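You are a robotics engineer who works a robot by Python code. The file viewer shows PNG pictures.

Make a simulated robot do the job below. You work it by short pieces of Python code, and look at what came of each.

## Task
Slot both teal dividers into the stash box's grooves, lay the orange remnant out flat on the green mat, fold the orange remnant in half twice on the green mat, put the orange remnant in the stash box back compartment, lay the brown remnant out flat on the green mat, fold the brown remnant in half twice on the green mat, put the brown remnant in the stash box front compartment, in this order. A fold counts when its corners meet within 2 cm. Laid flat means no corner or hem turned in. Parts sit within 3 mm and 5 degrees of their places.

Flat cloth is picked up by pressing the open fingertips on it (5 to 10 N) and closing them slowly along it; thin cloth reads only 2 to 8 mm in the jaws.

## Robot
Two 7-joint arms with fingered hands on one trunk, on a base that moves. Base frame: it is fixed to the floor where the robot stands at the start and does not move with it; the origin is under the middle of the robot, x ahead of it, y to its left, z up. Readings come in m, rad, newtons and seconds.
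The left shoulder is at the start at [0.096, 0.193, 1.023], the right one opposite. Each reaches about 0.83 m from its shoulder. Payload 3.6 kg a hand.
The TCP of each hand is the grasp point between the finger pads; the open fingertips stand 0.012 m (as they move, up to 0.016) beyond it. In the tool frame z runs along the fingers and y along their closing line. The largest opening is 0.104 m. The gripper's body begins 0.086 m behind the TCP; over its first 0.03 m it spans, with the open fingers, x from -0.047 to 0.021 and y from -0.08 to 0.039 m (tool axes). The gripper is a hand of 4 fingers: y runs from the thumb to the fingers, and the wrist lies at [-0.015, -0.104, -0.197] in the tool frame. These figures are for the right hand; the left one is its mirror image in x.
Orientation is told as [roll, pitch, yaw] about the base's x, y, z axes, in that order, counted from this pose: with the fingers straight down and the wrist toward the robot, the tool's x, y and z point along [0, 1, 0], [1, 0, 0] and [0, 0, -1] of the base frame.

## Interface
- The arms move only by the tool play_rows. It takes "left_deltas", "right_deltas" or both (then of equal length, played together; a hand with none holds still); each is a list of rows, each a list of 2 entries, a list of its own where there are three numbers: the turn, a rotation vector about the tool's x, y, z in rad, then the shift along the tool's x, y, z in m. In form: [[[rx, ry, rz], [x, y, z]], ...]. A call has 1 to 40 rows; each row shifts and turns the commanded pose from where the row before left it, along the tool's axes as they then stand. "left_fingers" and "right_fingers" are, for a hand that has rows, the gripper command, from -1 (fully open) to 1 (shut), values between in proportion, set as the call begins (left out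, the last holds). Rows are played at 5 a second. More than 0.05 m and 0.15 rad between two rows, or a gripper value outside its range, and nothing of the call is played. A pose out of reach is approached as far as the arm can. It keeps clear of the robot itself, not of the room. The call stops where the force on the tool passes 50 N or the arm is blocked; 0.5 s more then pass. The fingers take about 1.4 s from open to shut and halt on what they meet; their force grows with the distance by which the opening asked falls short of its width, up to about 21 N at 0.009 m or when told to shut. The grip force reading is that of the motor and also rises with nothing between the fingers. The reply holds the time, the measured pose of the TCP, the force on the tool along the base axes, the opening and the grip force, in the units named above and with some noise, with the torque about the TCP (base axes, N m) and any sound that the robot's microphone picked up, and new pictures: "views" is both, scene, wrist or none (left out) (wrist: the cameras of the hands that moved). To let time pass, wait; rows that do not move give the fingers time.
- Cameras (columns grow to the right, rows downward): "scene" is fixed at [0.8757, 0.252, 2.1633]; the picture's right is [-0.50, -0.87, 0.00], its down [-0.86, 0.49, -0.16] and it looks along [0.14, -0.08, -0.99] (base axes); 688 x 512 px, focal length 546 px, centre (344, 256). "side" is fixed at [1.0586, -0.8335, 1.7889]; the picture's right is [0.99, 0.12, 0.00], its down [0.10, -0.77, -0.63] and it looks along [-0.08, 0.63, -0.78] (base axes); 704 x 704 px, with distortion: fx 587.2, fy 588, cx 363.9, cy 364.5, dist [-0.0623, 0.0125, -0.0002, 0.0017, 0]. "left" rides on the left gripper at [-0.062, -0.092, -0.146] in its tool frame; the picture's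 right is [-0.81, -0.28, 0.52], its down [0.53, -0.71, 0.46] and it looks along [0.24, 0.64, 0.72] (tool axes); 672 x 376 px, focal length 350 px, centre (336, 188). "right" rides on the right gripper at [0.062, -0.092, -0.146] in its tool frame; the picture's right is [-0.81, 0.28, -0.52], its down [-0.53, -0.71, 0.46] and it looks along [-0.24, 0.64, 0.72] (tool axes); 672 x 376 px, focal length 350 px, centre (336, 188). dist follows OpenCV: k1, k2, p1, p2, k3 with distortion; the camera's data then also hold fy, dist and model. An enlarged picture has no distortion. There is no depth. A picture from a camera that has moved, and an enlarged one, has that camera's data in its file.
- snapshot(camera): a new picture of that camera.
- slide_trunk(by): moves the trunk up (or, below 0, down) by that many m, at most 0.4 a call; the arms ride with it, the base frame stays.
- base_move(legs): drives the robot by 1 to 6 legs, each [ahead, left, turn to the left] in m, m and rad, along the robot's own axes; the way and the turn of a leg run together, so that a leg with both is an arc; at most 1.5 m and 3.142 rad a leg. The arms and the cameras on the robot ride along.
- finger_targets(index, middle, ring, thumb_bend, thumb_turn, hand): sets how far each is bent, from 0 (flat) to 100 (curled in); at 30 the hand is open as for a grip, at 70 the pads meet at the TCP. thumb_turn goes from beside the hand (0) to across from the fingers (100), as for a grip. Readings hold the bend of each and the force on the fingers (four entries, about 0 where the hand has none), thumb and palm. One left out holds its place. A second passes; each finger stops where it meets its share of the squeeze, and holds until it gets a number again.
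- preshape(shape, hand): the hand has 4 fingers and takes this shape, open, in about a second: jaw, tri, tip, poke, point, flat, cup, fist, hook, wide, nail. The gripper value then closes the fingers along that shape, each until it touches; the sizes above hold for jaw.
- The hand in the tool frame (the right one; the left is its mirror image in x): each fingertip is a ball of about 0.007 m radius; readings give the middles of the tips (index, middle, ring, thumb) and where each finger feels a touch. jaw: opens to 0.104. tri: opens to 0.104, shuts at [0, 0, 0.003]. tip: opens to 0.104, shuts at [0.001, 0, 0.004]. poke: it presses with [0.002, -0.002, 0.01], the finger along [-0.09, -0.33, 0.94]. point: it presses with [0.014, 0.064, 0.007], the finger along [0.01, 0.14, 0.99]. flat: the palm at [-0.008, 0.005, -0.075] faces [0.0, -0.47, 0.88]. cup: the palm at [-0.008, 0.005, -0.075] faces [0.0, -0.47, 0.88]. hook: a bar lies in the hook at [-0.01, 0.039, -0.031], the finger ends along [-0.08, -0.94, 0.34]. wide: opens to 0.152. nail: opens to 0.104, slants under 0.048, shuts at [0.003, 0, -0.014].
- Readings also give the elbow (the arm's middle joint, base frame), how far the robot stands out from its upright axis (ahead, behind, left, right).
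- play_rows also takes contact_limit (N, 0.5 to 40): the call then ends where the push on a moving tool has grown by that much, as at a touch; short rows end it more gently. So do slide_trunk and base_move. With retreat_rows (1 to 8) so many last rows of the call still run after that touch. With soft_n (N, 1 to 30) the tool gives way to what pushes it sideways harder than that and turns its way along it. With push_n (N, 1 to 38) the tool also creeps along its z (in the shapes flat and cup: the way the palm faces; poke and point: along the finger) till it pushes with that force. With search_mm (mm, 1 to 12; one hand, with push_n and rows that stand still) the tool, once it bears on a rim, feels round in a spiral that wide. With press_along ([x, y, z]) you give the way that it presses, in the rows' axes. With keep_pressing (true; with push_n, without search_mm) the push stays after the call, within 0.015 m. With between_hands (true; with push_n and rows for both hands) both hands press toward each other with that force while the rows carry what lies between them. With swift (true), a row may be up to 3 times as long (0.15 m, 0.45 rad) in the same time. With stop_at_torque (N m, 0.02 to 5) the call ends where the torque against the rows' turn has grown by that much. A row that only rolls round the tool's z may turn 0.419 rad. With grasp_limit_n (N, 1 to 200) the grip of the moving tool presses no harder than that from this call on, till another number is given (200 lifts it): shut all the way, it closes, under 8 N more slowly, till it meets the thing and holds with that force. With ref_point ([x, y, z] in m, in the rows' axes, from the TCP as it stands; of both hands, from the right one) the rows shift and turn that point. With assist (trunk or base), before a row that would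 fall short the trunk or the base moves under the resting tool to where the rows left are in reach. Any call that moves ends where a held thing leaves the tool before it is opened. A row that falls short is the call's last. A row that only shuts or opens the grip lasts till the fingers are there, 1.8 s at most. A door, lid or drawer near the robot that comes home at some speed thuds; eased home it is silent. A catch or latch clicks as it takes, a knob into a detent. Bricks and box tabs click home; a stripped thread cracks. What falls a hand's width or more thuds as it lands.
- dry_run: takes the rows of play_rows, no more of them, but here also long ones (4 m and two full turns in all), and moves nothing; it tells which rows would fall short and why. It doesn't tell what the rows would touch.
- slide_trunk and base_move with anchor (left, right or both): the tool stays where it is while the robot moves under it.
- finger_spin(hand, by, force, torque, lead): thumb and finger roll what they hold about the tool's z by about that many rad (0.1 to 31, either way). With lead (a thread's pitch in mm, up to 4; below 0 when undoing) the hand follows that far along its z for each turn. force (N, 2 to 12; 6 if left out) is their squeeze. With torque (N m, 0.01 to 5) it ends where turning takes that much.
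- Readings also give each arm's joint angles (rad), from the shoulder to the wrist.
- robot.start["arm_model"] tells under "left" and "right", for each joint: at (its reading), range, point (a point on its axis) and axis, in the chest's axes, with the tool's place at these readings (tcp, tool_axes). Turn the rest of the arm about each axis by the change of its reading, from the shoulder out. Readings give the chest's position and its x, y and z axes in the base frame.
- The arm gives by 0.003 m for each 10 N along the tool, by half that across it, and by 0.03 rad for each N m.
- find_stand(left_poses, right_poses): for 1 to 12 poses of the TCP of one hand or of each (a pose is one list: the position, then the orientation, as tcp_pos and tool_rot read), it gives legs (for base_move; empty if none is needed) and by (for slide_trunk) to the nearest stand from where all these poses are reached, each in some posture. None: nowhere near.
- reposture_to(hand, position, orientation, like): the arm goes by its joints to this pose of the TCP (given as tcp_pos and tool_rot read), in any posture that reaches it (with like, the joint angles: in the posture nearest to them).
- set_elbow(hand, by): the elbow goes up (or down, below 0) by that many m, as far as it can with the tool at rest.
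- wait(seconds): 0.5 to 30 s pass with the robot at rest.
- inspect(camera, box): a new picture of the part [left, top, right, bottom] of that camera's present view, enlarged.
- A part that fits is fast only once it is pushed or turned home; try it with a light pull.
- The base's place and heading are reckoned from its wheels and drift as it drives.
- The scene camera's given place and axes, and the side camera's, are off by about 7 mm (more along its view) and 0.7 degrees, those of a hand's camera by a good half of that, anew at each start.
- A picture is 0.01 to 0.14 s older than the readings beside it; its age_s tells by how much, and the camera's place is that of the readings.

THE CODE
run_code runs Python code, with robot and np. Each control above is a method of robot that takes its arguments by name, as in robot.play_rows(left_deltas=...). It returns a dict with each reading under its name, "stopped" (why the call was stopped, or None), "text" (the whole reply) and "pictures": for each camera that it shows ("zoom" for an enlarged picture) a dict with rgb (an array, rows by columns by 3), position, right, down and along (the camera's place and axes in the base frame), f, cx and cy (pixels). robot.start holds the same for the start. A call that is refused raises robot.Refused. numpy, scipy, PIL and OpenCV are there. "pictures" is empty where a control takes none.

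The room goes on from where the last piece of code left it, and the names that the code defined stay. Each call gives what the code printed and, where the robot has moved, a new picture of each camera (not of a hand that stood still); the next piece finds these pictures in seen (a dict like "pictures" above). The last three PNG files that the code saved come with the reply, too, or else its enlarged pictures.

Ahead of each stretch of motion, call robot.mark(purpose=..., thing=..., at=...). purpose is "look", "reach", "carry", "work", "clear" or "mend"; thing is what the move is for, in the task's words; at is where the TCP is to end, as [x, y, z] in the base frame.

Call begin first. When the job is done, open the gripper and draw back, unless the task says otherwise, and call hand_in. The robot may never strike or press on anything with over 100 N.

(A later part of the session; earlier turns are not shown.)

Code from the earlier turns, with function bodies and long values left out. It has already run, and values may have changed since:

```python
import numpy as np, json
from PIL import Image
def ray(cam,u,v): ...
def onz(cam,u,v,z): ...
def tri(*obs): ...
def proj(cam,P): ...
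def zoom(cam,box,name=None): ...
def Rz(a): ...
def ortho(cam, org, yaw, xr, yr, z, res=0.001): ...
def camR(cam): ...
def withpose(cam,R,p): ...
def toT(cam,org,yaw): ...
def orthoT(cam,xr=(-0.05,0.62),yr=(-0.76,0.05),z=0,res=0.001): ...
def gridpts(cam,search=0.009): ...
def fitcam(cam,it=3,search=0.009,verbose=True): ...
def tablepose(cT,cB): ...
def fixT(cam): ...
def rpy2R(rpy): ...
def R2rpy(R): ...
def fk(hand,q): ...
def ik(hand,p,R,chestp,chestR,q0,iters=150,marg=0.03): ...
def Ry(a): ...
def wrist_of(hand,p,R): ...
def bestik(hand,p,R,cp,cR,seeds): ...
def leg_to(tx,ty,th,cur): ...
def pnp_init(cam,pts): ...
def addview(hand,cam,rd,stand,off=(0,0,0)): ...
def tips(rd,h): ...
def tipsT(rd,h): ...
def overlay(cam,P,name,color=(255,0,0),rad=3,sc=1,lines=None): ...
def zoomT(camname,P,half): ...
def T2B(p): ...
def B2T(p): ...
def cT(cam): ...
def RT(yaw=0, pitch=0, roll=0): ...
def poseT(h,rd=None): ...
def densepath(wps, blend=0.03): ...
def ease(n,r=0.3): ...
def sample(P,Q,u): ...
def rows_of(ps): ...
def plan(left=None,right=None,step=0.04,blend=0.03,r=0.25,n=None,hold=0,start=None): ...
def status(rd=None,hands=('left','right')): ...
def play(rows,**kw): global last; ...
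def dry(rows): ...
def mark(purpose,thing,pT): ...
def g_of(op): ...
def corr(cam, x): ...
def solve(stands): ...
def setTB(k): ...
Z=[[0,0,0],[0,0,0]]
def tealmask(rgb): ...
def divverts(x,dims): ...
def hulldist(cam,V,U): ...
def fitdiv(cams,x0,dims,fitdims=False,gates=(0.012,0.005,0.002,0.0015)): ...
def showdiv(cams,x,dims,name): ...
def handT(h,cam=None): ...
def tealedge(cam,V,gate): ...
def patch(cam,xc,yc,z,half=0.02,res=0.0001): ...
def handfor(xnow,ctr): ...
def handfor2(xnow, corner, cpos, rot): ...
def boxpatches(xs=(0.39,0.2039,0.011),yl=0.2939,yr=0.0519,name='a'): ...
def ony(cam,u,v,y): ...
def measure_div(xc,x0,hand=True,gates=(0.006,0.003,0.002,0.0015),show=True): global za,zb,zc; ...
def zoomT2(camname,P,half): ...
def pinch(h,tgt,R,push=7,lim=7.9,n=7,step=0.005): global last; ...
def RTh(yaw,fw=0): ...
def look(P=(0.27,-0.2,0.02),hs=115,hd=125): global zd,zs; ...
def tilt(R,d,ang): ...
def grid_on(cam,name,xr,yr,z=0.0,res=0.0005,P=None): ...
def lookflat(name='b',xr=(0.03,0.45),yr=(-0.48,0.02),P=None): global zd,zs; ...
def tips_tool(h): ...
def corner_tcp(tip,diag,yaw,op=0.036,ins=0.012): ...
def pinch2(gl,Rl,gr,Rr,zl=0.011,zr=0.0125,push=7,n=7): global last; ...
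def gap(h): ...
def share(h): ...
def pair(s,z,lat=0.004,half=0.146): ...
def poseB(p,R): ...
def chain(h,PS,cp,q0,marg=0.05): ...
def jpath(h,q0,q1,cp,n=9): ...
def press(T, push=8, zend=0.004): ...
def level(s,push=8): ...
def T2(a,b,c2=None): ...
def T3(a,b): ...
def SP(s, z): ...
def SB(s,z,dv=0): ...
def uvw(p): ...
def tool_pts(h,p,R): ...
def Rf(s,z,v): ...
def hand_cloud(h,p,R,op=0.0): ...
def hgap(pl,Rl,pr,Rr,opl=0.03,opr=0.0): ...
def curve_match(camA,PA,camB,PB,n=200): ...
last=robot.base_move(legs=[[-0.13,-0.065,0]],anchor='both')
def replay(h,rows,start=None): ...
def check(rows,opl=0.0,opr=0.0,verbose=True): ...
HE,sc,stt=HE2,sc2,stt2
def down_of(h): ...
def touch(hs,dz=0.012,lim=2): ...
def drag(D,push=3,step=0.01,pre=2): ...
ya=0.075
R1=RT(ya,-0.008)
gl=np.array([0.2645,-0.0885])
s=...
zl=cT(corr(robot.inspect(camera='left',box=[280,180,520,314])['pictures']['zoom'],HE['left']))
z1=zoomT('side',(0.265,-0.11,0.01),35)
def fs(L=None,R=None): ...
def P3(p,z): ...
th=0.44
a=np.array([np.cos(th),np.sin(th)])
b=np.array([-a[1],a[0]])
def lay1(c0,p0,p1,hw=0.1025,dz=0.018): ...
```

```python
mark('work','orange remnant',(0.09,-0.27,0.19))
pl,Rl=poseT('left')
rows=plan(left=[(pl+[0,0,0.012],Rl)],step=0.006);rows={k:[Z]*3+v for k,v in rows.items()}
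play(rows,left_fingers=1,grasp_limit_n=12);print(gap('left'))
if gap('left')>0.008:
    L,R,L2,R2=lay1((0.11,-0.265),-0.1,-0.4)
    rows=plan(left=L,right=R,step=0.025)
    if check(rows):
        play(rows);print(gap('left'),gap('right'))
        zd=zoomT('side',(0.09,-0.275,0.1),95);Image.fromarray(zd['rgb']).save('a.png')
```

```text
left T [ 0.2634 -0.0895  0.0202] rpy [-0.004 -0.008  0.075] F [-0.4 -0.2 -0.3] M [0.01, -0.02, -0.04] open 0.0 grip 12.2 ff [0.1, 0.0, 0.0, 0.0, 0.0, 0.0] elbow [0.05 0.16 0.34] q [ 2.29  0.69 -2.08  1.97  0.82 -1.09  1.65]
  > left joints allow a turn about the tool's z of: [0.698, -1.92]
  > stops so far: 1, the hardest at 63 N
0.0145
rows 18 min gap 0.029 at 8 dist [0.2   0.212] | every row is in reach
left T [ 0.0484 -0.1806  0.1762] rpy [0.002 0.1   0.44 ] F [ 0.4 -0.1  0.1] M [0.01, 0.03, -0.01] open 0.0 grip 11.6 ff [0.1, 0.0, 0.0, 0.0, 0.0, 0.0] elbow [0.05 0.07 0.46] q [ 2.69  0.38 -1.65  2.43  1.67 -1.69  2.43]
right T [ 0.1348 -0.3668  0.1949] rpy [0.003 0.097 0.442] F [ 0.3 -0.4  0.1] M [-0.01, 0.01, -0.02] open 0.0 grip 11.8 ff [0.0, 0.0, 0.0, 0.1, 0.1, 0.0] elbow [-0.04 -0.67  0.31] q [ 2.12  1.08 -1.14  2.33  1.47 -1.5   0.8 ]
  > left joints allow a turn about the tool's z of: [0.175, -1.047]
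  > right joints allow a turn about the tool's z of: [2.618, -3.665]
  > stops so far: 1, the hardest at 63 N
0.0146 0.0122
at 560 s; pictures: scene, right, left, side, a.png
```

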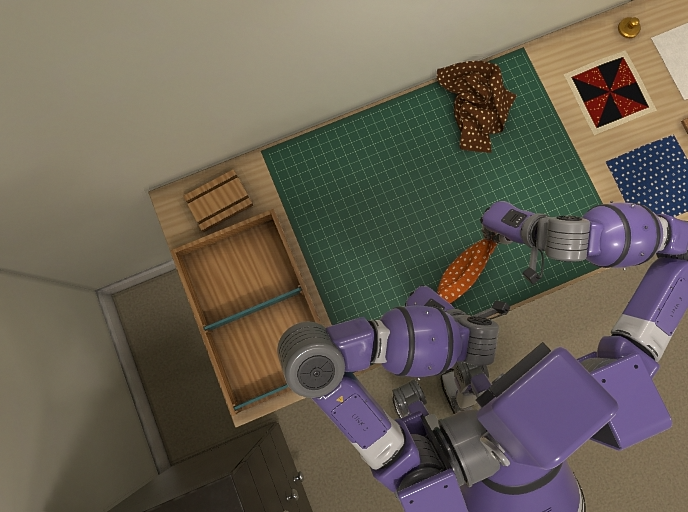

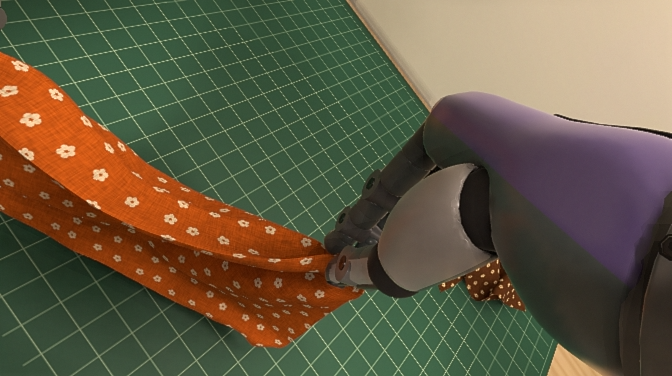

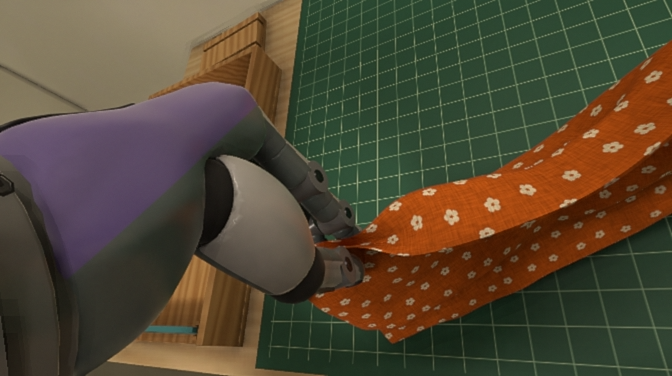

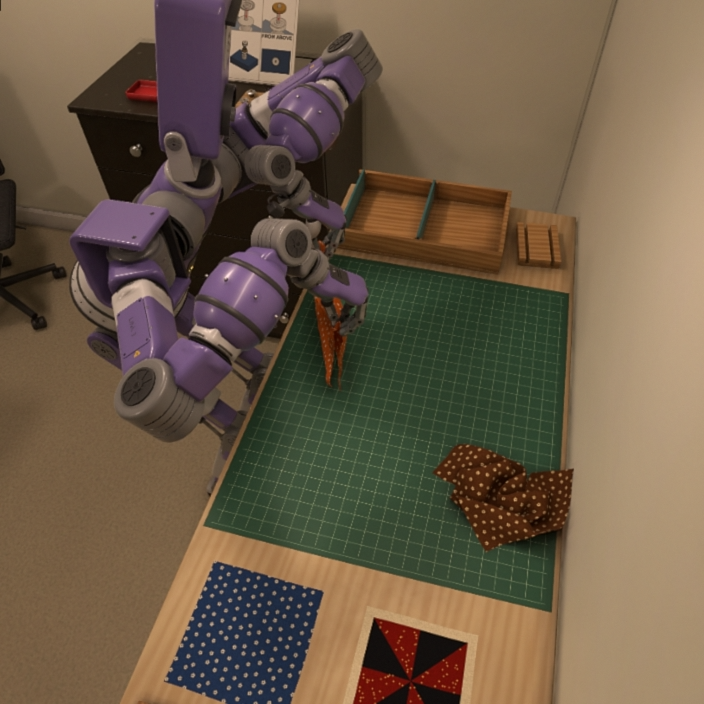

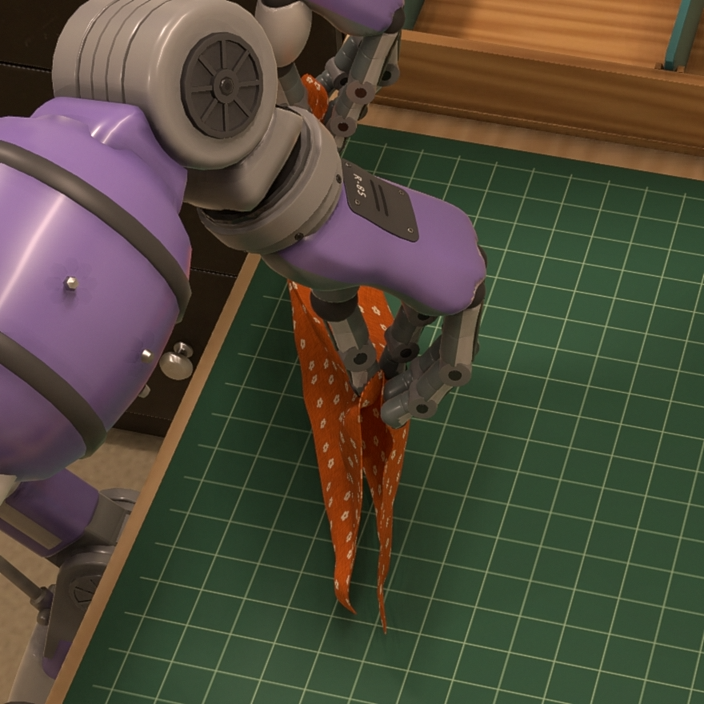

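```python
c0=np.array([0.11,-0.265]);hw=0.1025;dz=0.018
L2=[(P3(c0+0.02*a+hw*b,0.162-dz),RT(th,-0.12)),(P3(c0+(0.165-dz)*a+hw*b,0.03),RT(th,-0.38)),(P3(c0+(0.185-dz)*a+hw*b,0.021),RT(th,-0.4))]
R2=[(P3(c0+0.02*a-hw*b,0.162),RT(th,-0.12)),(P3(c0+0.165*a-hw*b,0.03),RT(th,-0.38)),(P3(c0+0.185*a-hw*b,0.021),RT(th,-0.4))]
rows=plan(left=L2,right=R2,step=0.018,blend=0.015)
if check(rows):
    mark('work','orange remnant',P3(c0+0.18*a,0.02))
    play(rows);print(gap('left'),gap('right'))
    lookflat('b',(0.0,0.42),(-0.45,-0.02))
```

```text
rows 19 min gap 0.037 at 8 dist [0.205 0.206] | every row is in reach
left T [ 0.2177 -0.1009  0.0223] rpy [0.    0.401 0.442] F [-0.5 -0.5  0. ] M [-0.04, 0.02, 0.02] open 0.0 grip 12.4 ff [0.1, 0.0, 0.0, 0.0, 0.1, 0.0] elbow [0.06 0.14 0.33] q [ 2.29  0.64 -1.95  1.83  1.37 -1.28  1.67]
right T [ 0.3211 -0.2796  0.0211] rpy [-0.001  0.405  0.44 ] F [-0.4  0.2  0.7] M [0.0, 0.03, -0.04] open 0.0 grip 12.2 ff [0.1, 0.1, 0.0, 0.0, 0.0, 0.1] elbow [ 0.09 -0.49  0.24] q [ 1.92  0.35 -1.4   1.18  1.27 -1.37  0.37]
  > left joints allow a turn about the tool's z of: [2.967, -1.92]
  > right joints allow a turn about the tool's z of: [1.222, -0.873]
  > stops so far: 1, the hardest at 63 N
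0.0146 0.0122
at 565 s; pictures: scene, right, left, side, b.png, a.png
```

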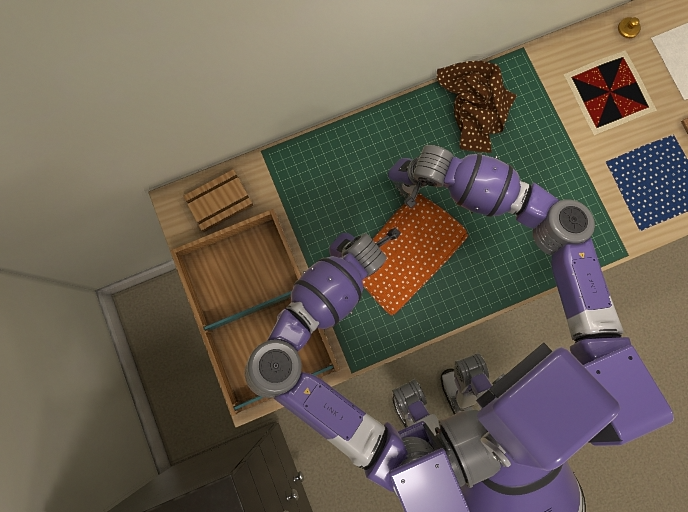

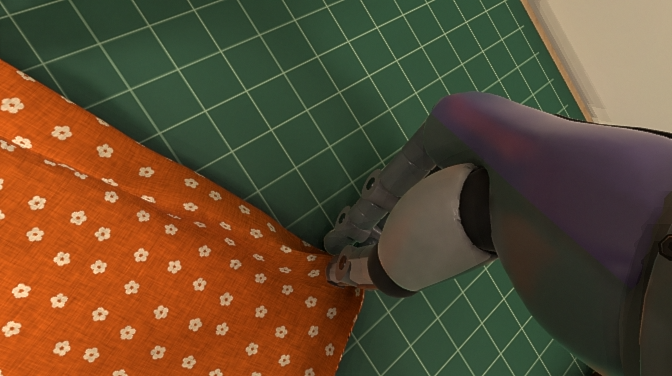

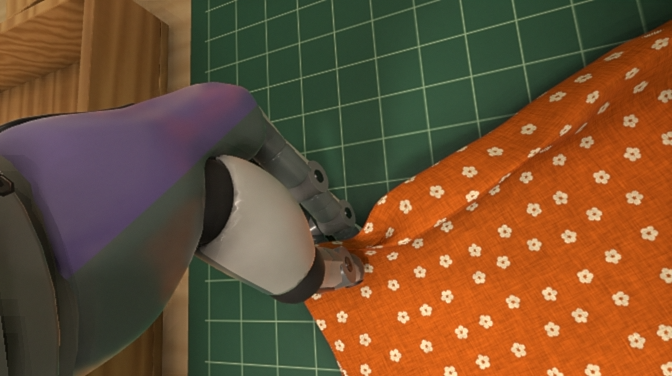

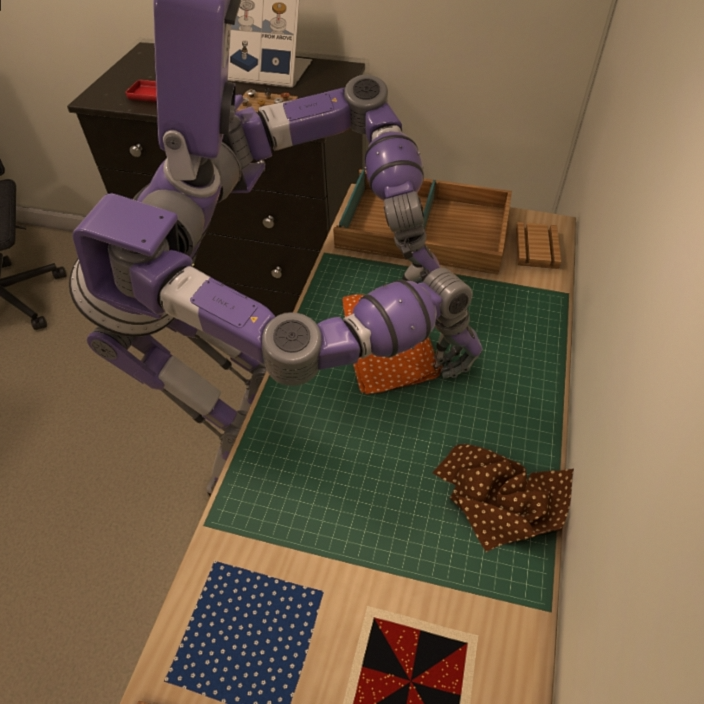

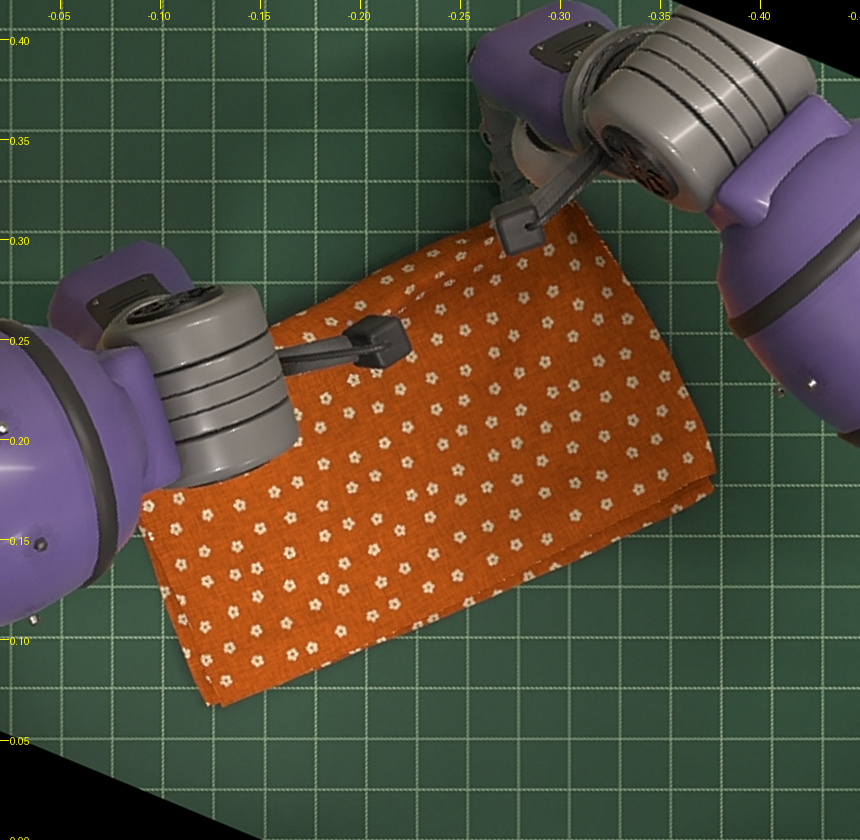

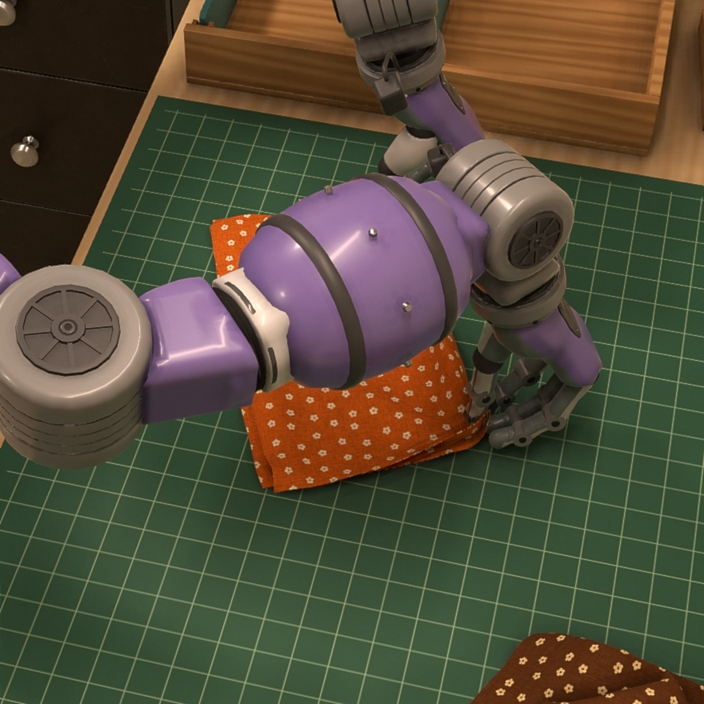

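```python
W={}
for h in('left','right'):
    p,R=poseT(h);q=p-0.016*R[:,1];q[2]-=0.003
    W[h]=[(q,R),(q+P3(0.032*a,0.003),RT(th,-0.3)),(q+P3(0.04*a,0.05),RT(th,-0.15))]
rows=plan(**W,step=0.016,blend=0.008)
if check(rows,0.032,0.032):
    mark('clear','orange remnant',W['left'][-1][0])
    play(rows,left_fingers=g_of(0.032),right_fingers=g_of(0.032))
    lookflat('b',(0.0,0.42),(-0.45,-0.02))
```

```text
rows 8 min gap 0.039 at 4 dist [0.206 0.206] | every row is in reach
left T [ 0.2411 -0.0894  0.0766] rpy [-0.002  0.152  0.44 ] F [0.5 0.2 0.4] M [0.04, 0.01, -0.01] open 0.0311 grip 0.1 ff [0.0, 0.1, 0.1, 0.1, 0.0, 0.1] elbow [0.05 0.15 0.36] q [ 2.42  0.65 -1.97  1.95  1.21 -1.37  1.8 ]
right T [ 0.344  -0.2695  0.0744] rpy [-0.007  0.149  0.443] F [0.5 0.9 0.2] M [0.02, 0.03, 0.02] open 0.0317 grip 0.0 ff [0.0, 0.0, 0.1, 0.1, 0.0, 0.0] elbow [ 0.08 -0.52  0.26] q [ 1.97  0.46 -1.37  1.39  1.18 -1.23  0.49]
  > left joints allow a turn about the tool's z of: [3.84, -2.094]
  > right joints allow a turn about the tool's z of: [1.571, -1.222]
  > stops so far: 1, the hardest at 63 N
at 567 s; pictures: scene, right, left, side, b.png, a.png
```

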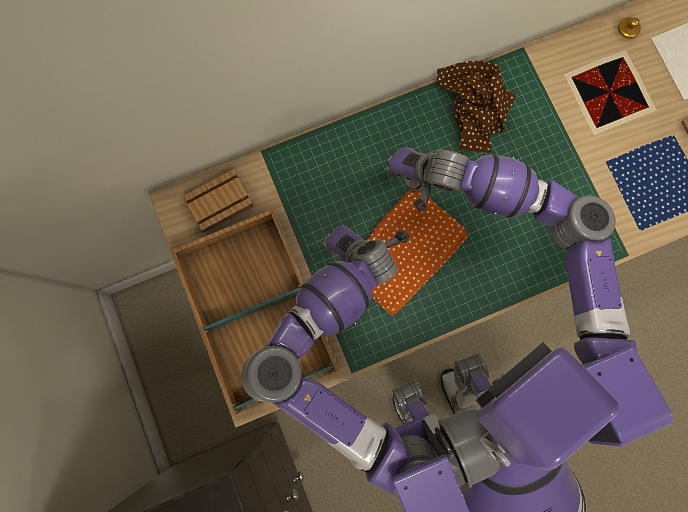

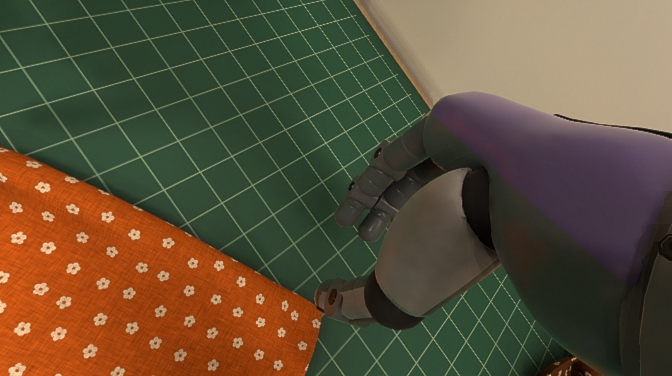

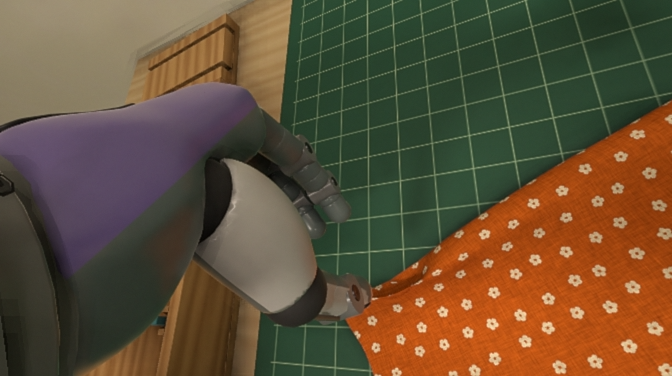

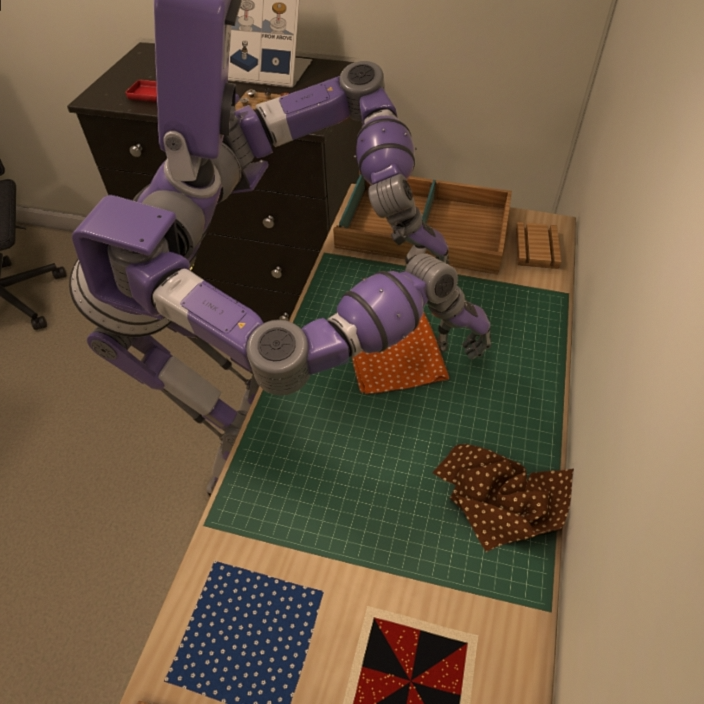

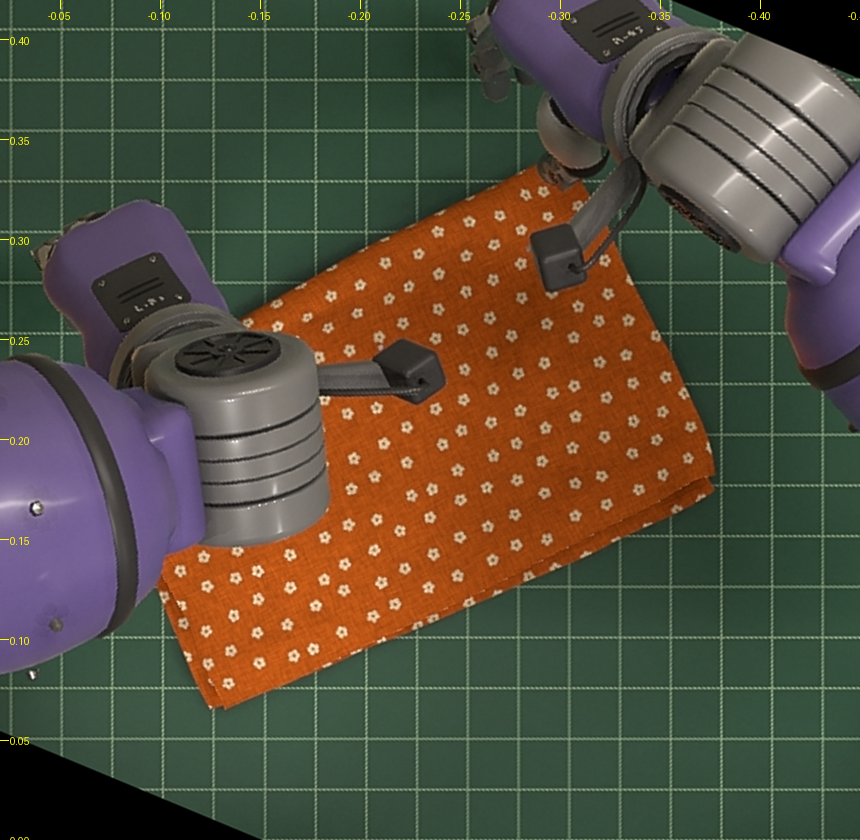

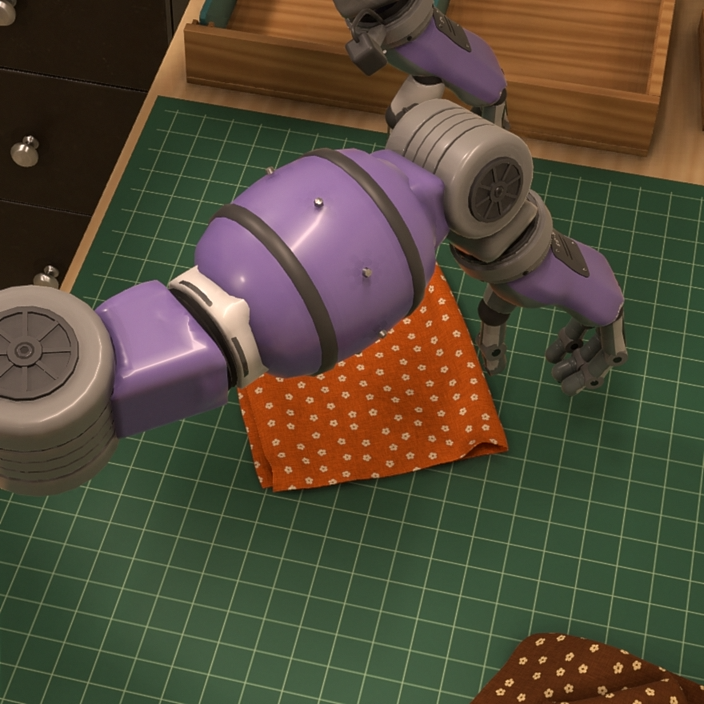

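```python
th=0.418;a=np.array([np.cos(th),np.sin(th)]);b=np.array([-a[1],a[0]])
gL=0.157*a-0.279*b;gR=0.041*a-0.2805*b;print(gL,gR)
RLf=RT(th-np.pi/2,-0.005);RRf=RT(th+np.pi/2,-0.005)
rows=plan(left=[((0.26,-0.11,0.085),RT(-0.45,-0.05)),(P3(gL+0.01*b,0.06),RLf),(P3(gL,0.035),RLf)],right=[((0.235,-0.32,0.085),RT(1.3,-0.05)),(P3(gR-0.01*b,0.06),RRf),(P3(gR,0.035),RRf)],step=0.045,blend=0.03)
if check(rows,0.065,0.065):
    mark('reach','orange remnant',P3(gL,0.014))
    play(rows,left_fingers=g_of(0.064),right_fingers=g_of(0.064))
    print(tipsT(last,'left'),tipsT(last,'right'))
    lookflat('b',(0.0,0.42),(-0.45,-0.02),P=[gL,gR])
```

```text
[ 0.2567 -0.1912] [ 0.1513 -0.2397]
rows 16 min gap 0.041 at 0 dist [0.116 0.208] | every row is in reach
left T [ 0.2552 -0.192   0.0328] rpy [ 0.004  0.004 -1.151] F [ 0.2 -0.4 -0.3] M [0.01, 0.03, 0.03] open 0.0636 grip 0.1 ff [0.0, 0.0, 0.0, 0.0, 0.1, 0.0] elbow [0.06 0.14 0.31] q [ 2.19  0.61 -1.88  1.67  1.7  -0.66 -0.16]
right T [ 0.1532 -0.2378  0.0332] rpy [-0.003  0.003  1.984] F [-0.5 -0.2 -0.2] M [0.0, 0.02, 0.02] open 0.0642 grip 0.0 ff [0.1, 0.0, 0.1, 0.0, 0.0, 0.0] elbow [ 0.05 -0.57  0.21] q [ 1.73  0.62 -1.27  1.76  1.78 -1.3  -0.95]
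  > left joints allow a turn about the tool's z of: [2.443, -0.175]
  > right joints allow a turn about the tool's z of: [3.142, -1.571]
  > stops so far: 1, the hardest at 63 N
[[ 0.2663 -0.2302  0.0283]
 [ 0.281  -0.2231  0.0282]
 [ 0.2957 -0.2168  0.0326]
 [ 0.239  -0.1564  0.0297]] [[ 0.1321 -0.2044  0.0289]
 [ 0.1482 -0.1975  0.0288]
 [ 0.1636 -0.1905  0.0332]
 [ 0.169  -0.2749  0.03  ]]
at 570 s; pictures: scene, right, left, side, b.png, a.png
```

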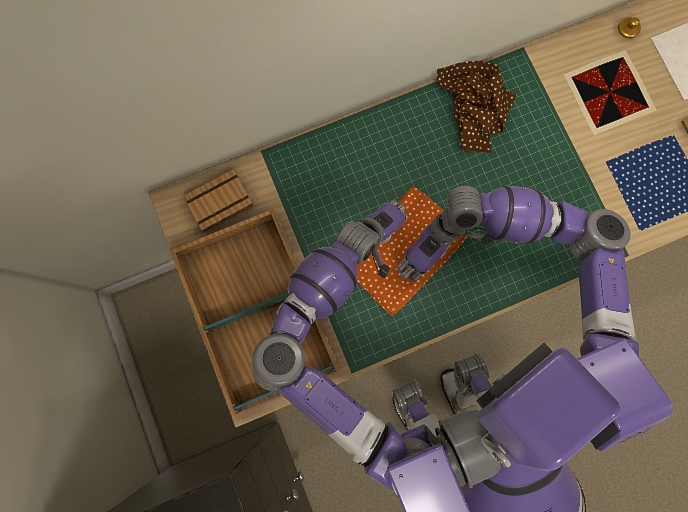

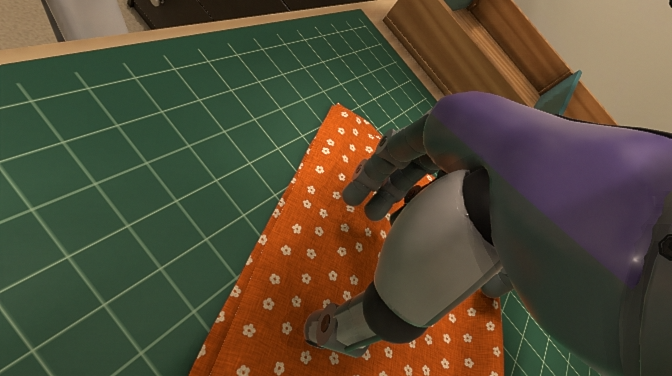

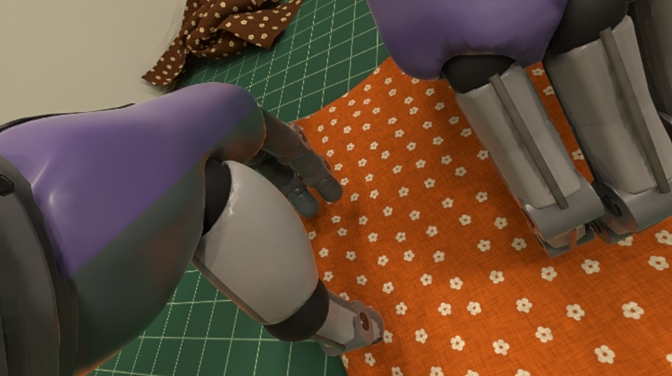

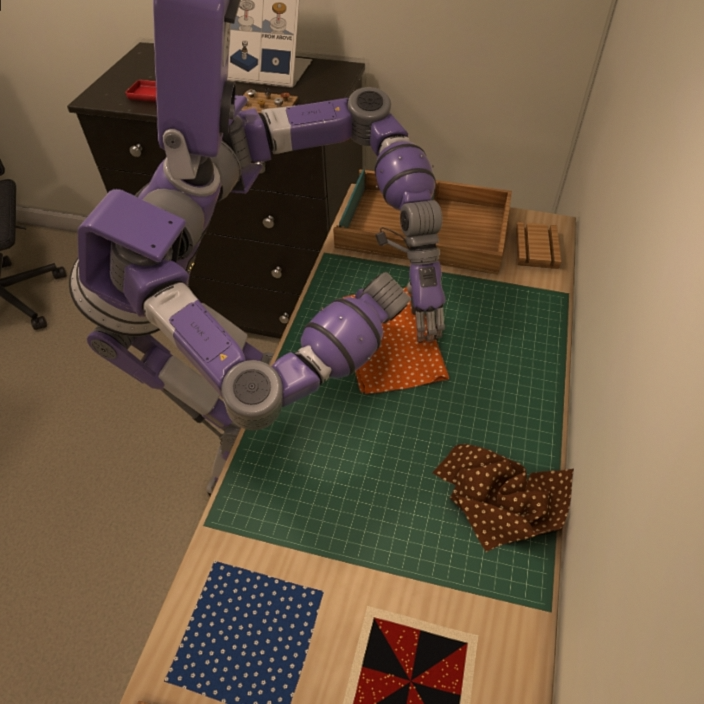

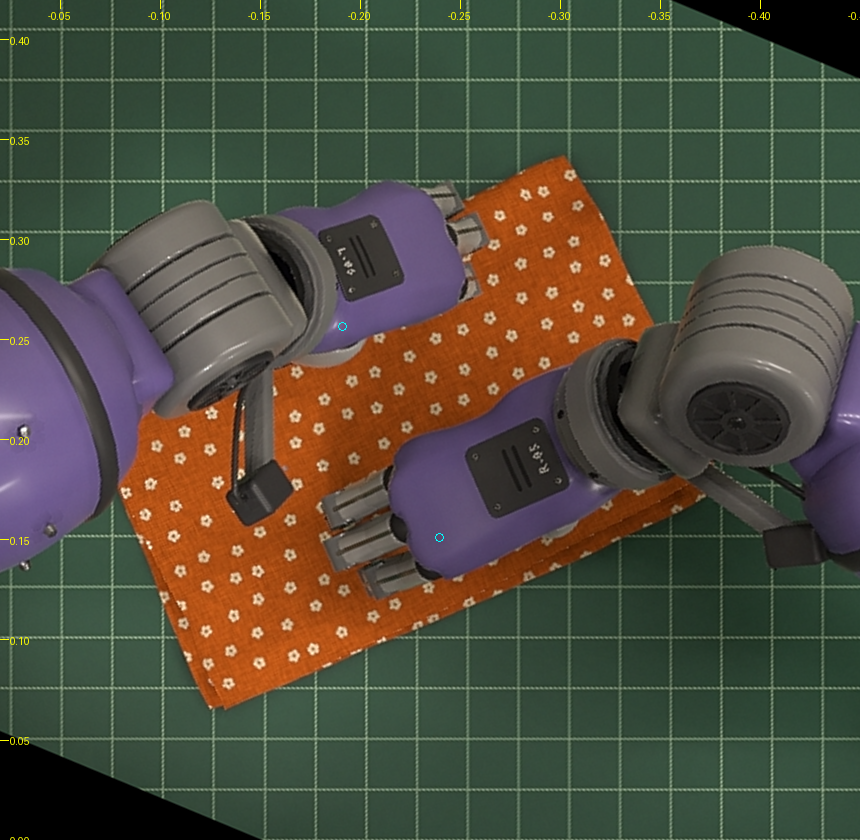

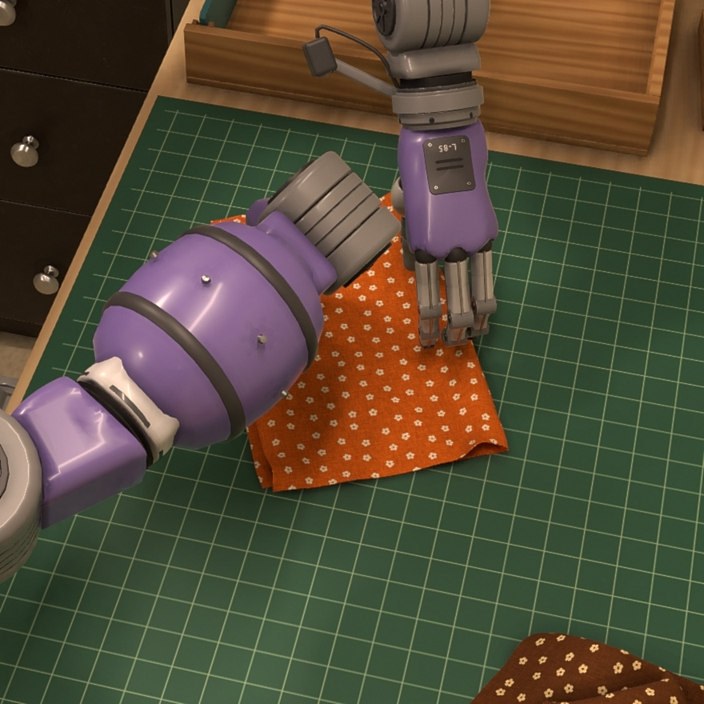

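```python
RLf=RT(th-np.pi/2,0.006);RRf=RT(th+np.pi/2,0.006)
s=press({'left':(gL,RLf),'right':(gR,RRf)})
if max(abs(v[0]) for v in s.values())>0.014: s=level(s)
print(tipsT(last,'left'),tipsT(last,'right'))
```

```text
STOPPED: stopped in row 7 (right hand): the force on the tool changed by as much as was asked; the commanded pose now lies on the row's line, as far along as the tool got
left T [ 0.2568 -0.1904  0.0126] rpy [ 0.004  0.002 -1.15 ] F [-0.2 -0.   0.4] M [0.01, -0.02, 0.05] open 0.063 grip 0.2 ff [0.1, 0.1, 0.0, 0.1, 0.0, 0.1] elbow [0.06 0.13 0.3 ] q [ 2.14  0.6  -1.88  1.65  1.67 -0.63 -0.18]
right T [ 0.1503 -0.238   0.0126] rpy [ 0.004 -0.005  1.984] F [ 0.1 -0.6  1.8] M [0.02, 0.01, 0.0] open 0.0644 grip 0.0 ff [0.0, 0.1, 0.1, 0.1, 0.0, 0.0] elbow [ 0.04 -0.57  0.2 ] q [ 1.69  0.62 -1.28  1.74  1.76 -1.28 -0.98]
  > left joints allow a turn about the tool's z of: [1.92, 0.0]
  > right joints allow a turn about the tool's z of: [3.142, -1.571]
  > stops so far: 1, the hardest at 63 N
  > stopped in row 7 (right hand): the force on the tool changed by as much as was asked; the commanded pose now lies on the row's line, as far along as the tool got
left T [ 0.259  -0.1929  0.0121] rpy [ 0.007 -0.008 -1.153] F [-1.5  2.  10.4] M [-0.08, -0.04, 0.08] open 0.0646 grip 0.0 ff [0.0, 0.1, 0.1, 0.0, 0.0, 0.0] elbow [0.06 0.13 0.3 ] q [ 2.13  0.61 -1.88  1.64  1.67 -0.62 -0.19]
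right T [ 0.1493 -0.2369  0.0129] rpy [ 0.    -0.01   1.984] F [ 0.8 -0.9  6.9] M [0.1, 0.01, -0.02] open 0.0616 grip 0.1 ff [0.1, 0.1, 0.1, 0.0, 0.0, 0.0] elbow [ 0.04 -0.57  0.19] q [ 1.68  0.62 -1.27  1.74  1.76 -1.27 -0.99]
  > left joints allow a turn about the tool's z of: [1.745, 0.0]
  > right joints allow a turn about the tool's z of: [3.142, -1.571]
  > stops so far: 1, the hardest at 63 N
{'left': (0.0085, 10.4), 'right': (0.0143, 6.9)}
left T [ 0.2573 -0.1916  0.0113] rpy [ 0.005 -0.005 -1.154] F [-0.2  1.5  7.7] M [-0.1, -0.08, 0.01] open 0.0637 grip 0.0 ff [0.0, 0.1, 0.0, 0.0, 0.1, 0.0] elbow [0.06 0.13 0.3 ] q [ 2.13  0.61 -1.88  1.65  1.67 -0.62 -0.19]
right T [ 0.1508 -0.2384  0.0113] rpy [ 0.    -0.014  1.984] F [ 0.4 -1.   8.5] M [-0.09, -0.12, 0.04] open 0.0632 grip 0.0 ff [0.0, 0.1, 0.0, 0.0, 0.0, 0.0] elbow [ 0.04 -0.57  0.19] q [ 1.68  0.62 -1.27  1.74  1.77 -1.27 -0.99]
  > left joints allow a turn about the tool's z of: [1.92, 0.0]
  > right joints allow a turn about the tool's z of: [3.142, -1.571]
  > stops so far: 1, the hardest at 63 N
{'left': (0.0154, 7.7), 'right': (-0.0142, 8.5)}
[[ 0.2682 -0.2288  0.0073]
 [ 0.2829 -0.2232  0.0078]
 [ 0.2977 -0.2164  0.0116]
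 [ 0.2409 -0.1547  0.0088]] [[ 0.1297 -0.2048  0.0078]
 [ 0.1448 -0.1979  0.0076]
 [ 0.1613 -0.191   0.012 ]
 [ 0.1673 -0.2754  0.0073]]
at 574 s; pictures: scene, right, left, side
```

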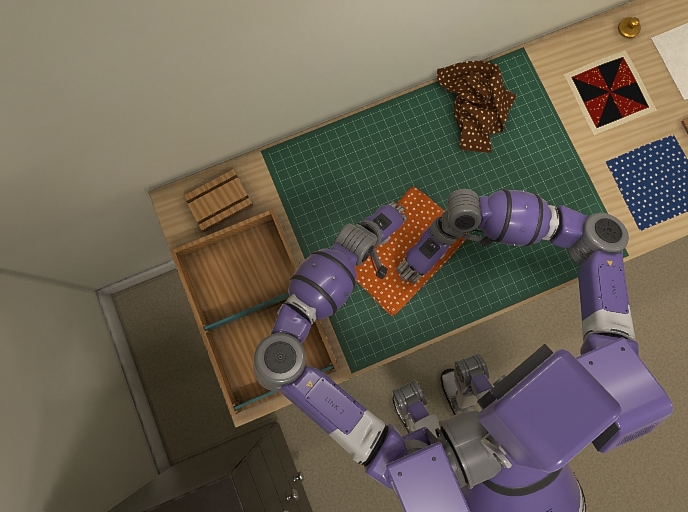

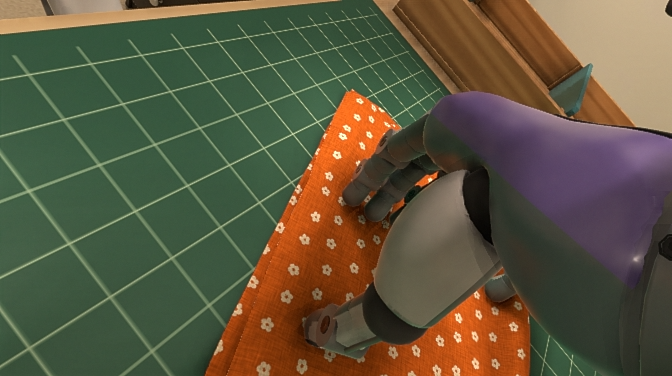

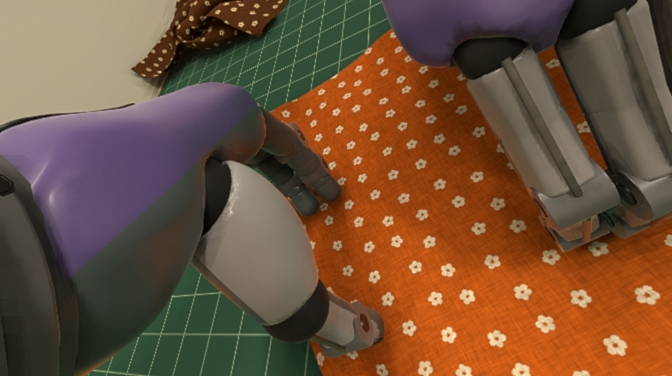

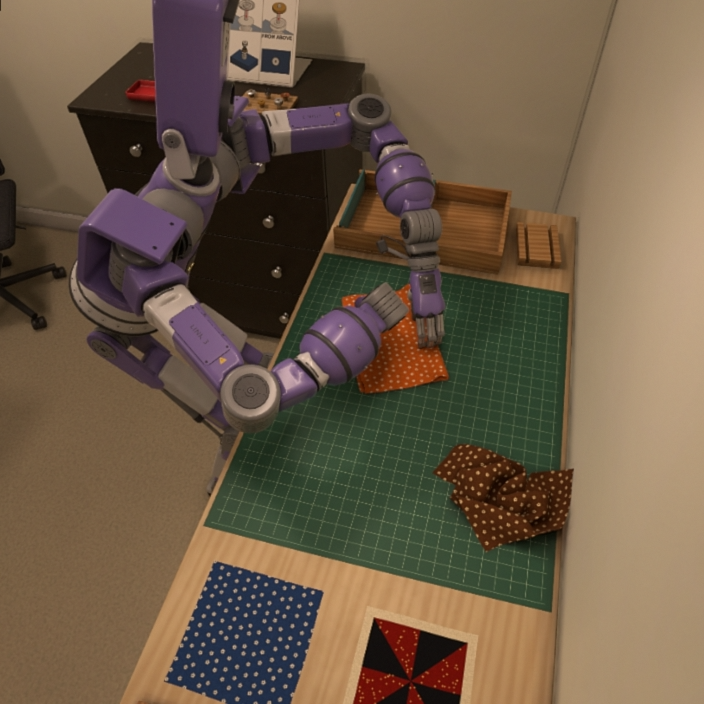

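```python
mark('work','orange remnant',poseT('left')[0])
play({h+'_deltas':[Z]*11 for h in('left','right')},push_n=7,left_fingers=1,right_fingers=1,grasp_limit_n=7.9)
print(gap('left'),gap('right'))
lookflat('b',(0.0,0.42),(-0.45,-0.02))
```

```text
left T [ 0.2577 -0.1916  0.0138] rpy [ 0.003 -0.006 -1.156] F [-1.2 -1.   8.5] M [0.01, -0.06, -0.05] open 0.0026 grip 0.6 ff [0.0, 0.2, 0.0, 0.0, 0.0, 0.0] elbow [0.06 0.13 0.3 ] q [ 2.13  0.61 -1.87  1.65  1.68 -0.63 -0.19]
right T [ 0.1509 -0.2382  0.0114] rpy [ 0.001 -0.013  1.983] F [0.2 0.7 5.3] M [-0.09, -0.03, 0.0] open 0.0059 grip 3.4 ff [0.0, 0.0, 0.0, 0.1, 0.1, 0.0] elbow [ 0.04 -0.57  0.19] q [ 1.68  0.62 -1.27  1.74  1.77 -1.27 -0.99]
  > left joints allow a turn about the tool's z of: [1.92, 0.0]
  > right joints allow a turn about the tool's z of: [3.142, -1.571]
  > stops so far: 1, the hardest at 63 N
0.0224 0.0236
at 577 s; pictures: scene, right, left, side, b.png, a.png
```

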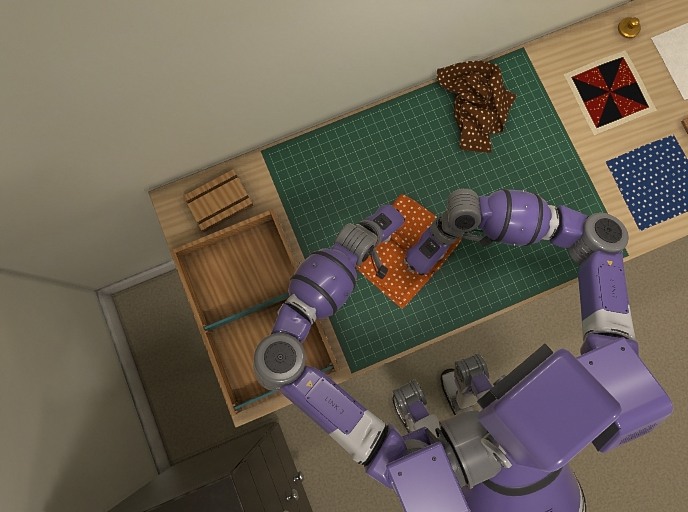

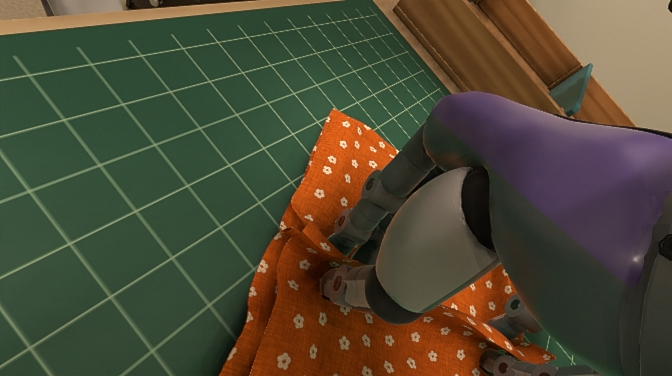

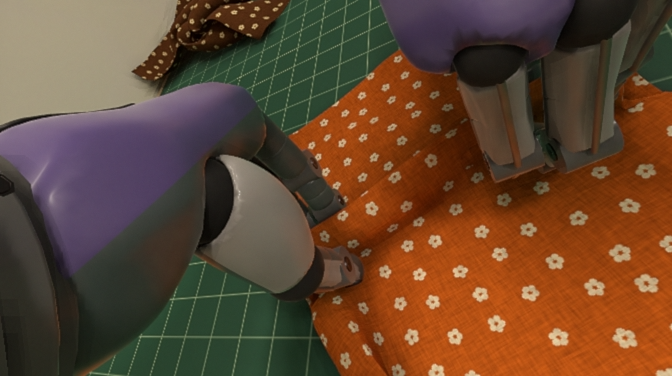

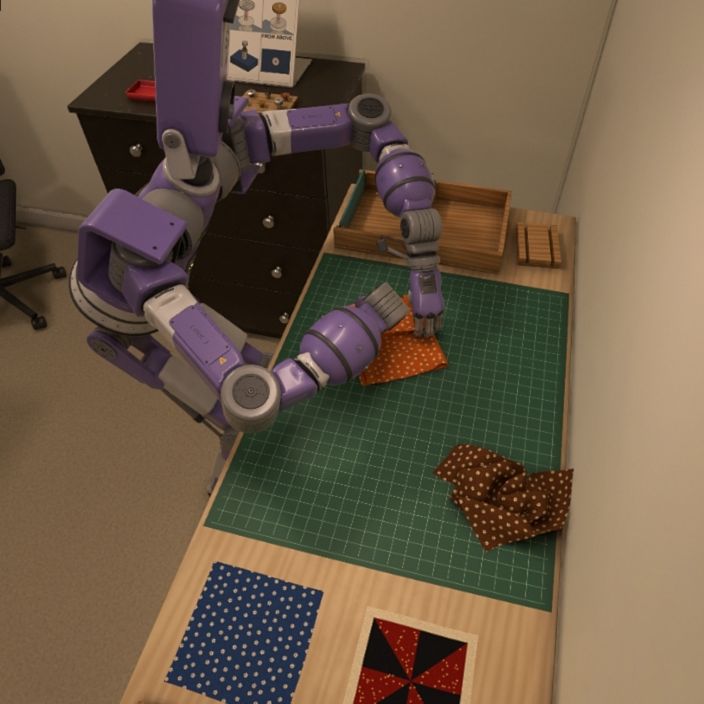

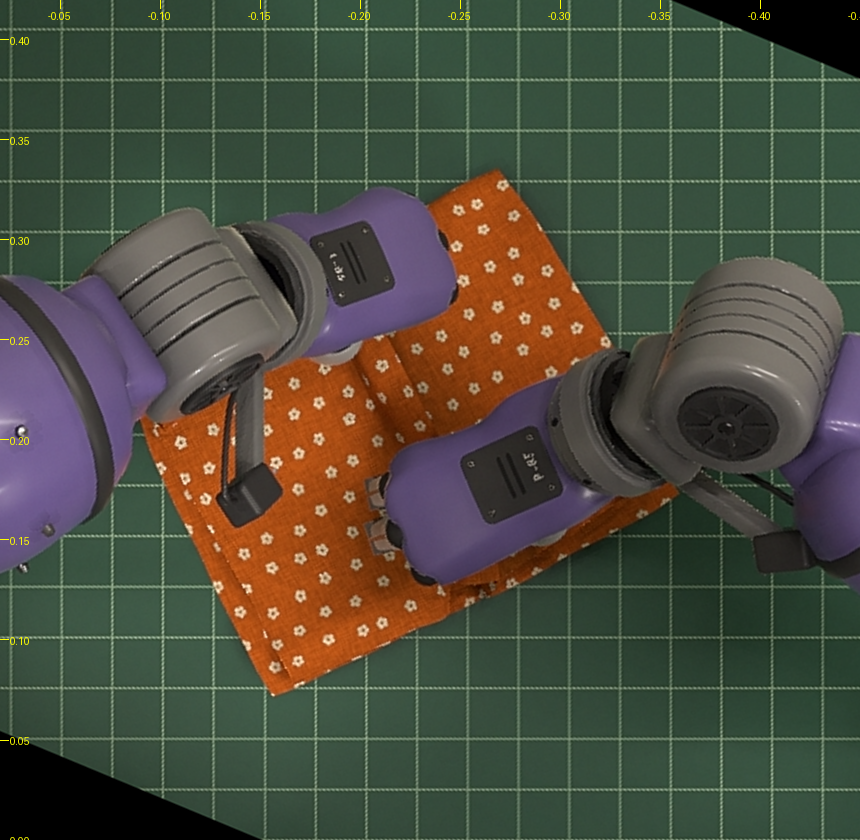

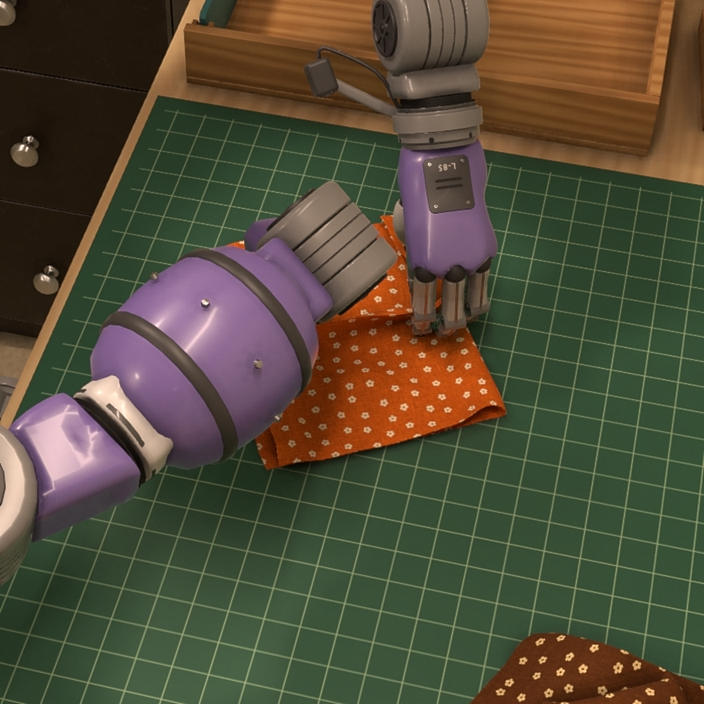

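```python
W={h:[(poseT(h)[0]+[0,0,0.022],poseT(h)[1])] for h in('left','right')}
rows=plan(**W,step=0.008);rows={k:[Z]*3+v for k,v in rows.items()}
play(rows,left_fingers=1,right_fingers=1,grasp_limit_n=13)
print(gap('left'),gap('right'))
zr=cT(corr(robot.inspect(camera='right',box=[200,170,420,293])['pictures']['zoom'],HE['right']));Image.fromarray(zr['rgb']).resize((1008,564)).save('r.png')
```

```text
left T [ 0.2566 -0.191   0.0319] rpy [ 0.002 -0.005 -1.154] F [-1.5 -0.4  0.2] M [-0.02, -0.01, -0.02] open 0.0004 grip 13.3 ff [0.1, 0.0, 0.1, 0.0, 0.0, 0.1] elbow [0.06 0.14 0.3 ] q [ 2.16  0.62 -1.85  1.67  1.69 -0.67 -0.18]
right T [ 0.149  -0.239   0.0323] rpy [ 0.002 -0.014  1.984] F [ 1.1  1.1 -0.4] M [-0.01, 0.02, 0.01] open 0.0 grip 13.0 ff [0.0, 0.0, 0.0, 0.0, 0.0, 0.0] elbow [ 0.04 -0.57  0.2 ] q [ 1.71  0.63 -1.25  1.76  1.79 -1.3  -0.96]
  > left joints allow a turn about the tool's z of: [2.443, -1.222]
  > right joints allow a turn about the tool's z of: [3.142, -1.571]
  > stops so far: 1, the hardest at 63 N
0.0148 0.0154
at 580 s; pictures: scene, right, left, side, r.png
```

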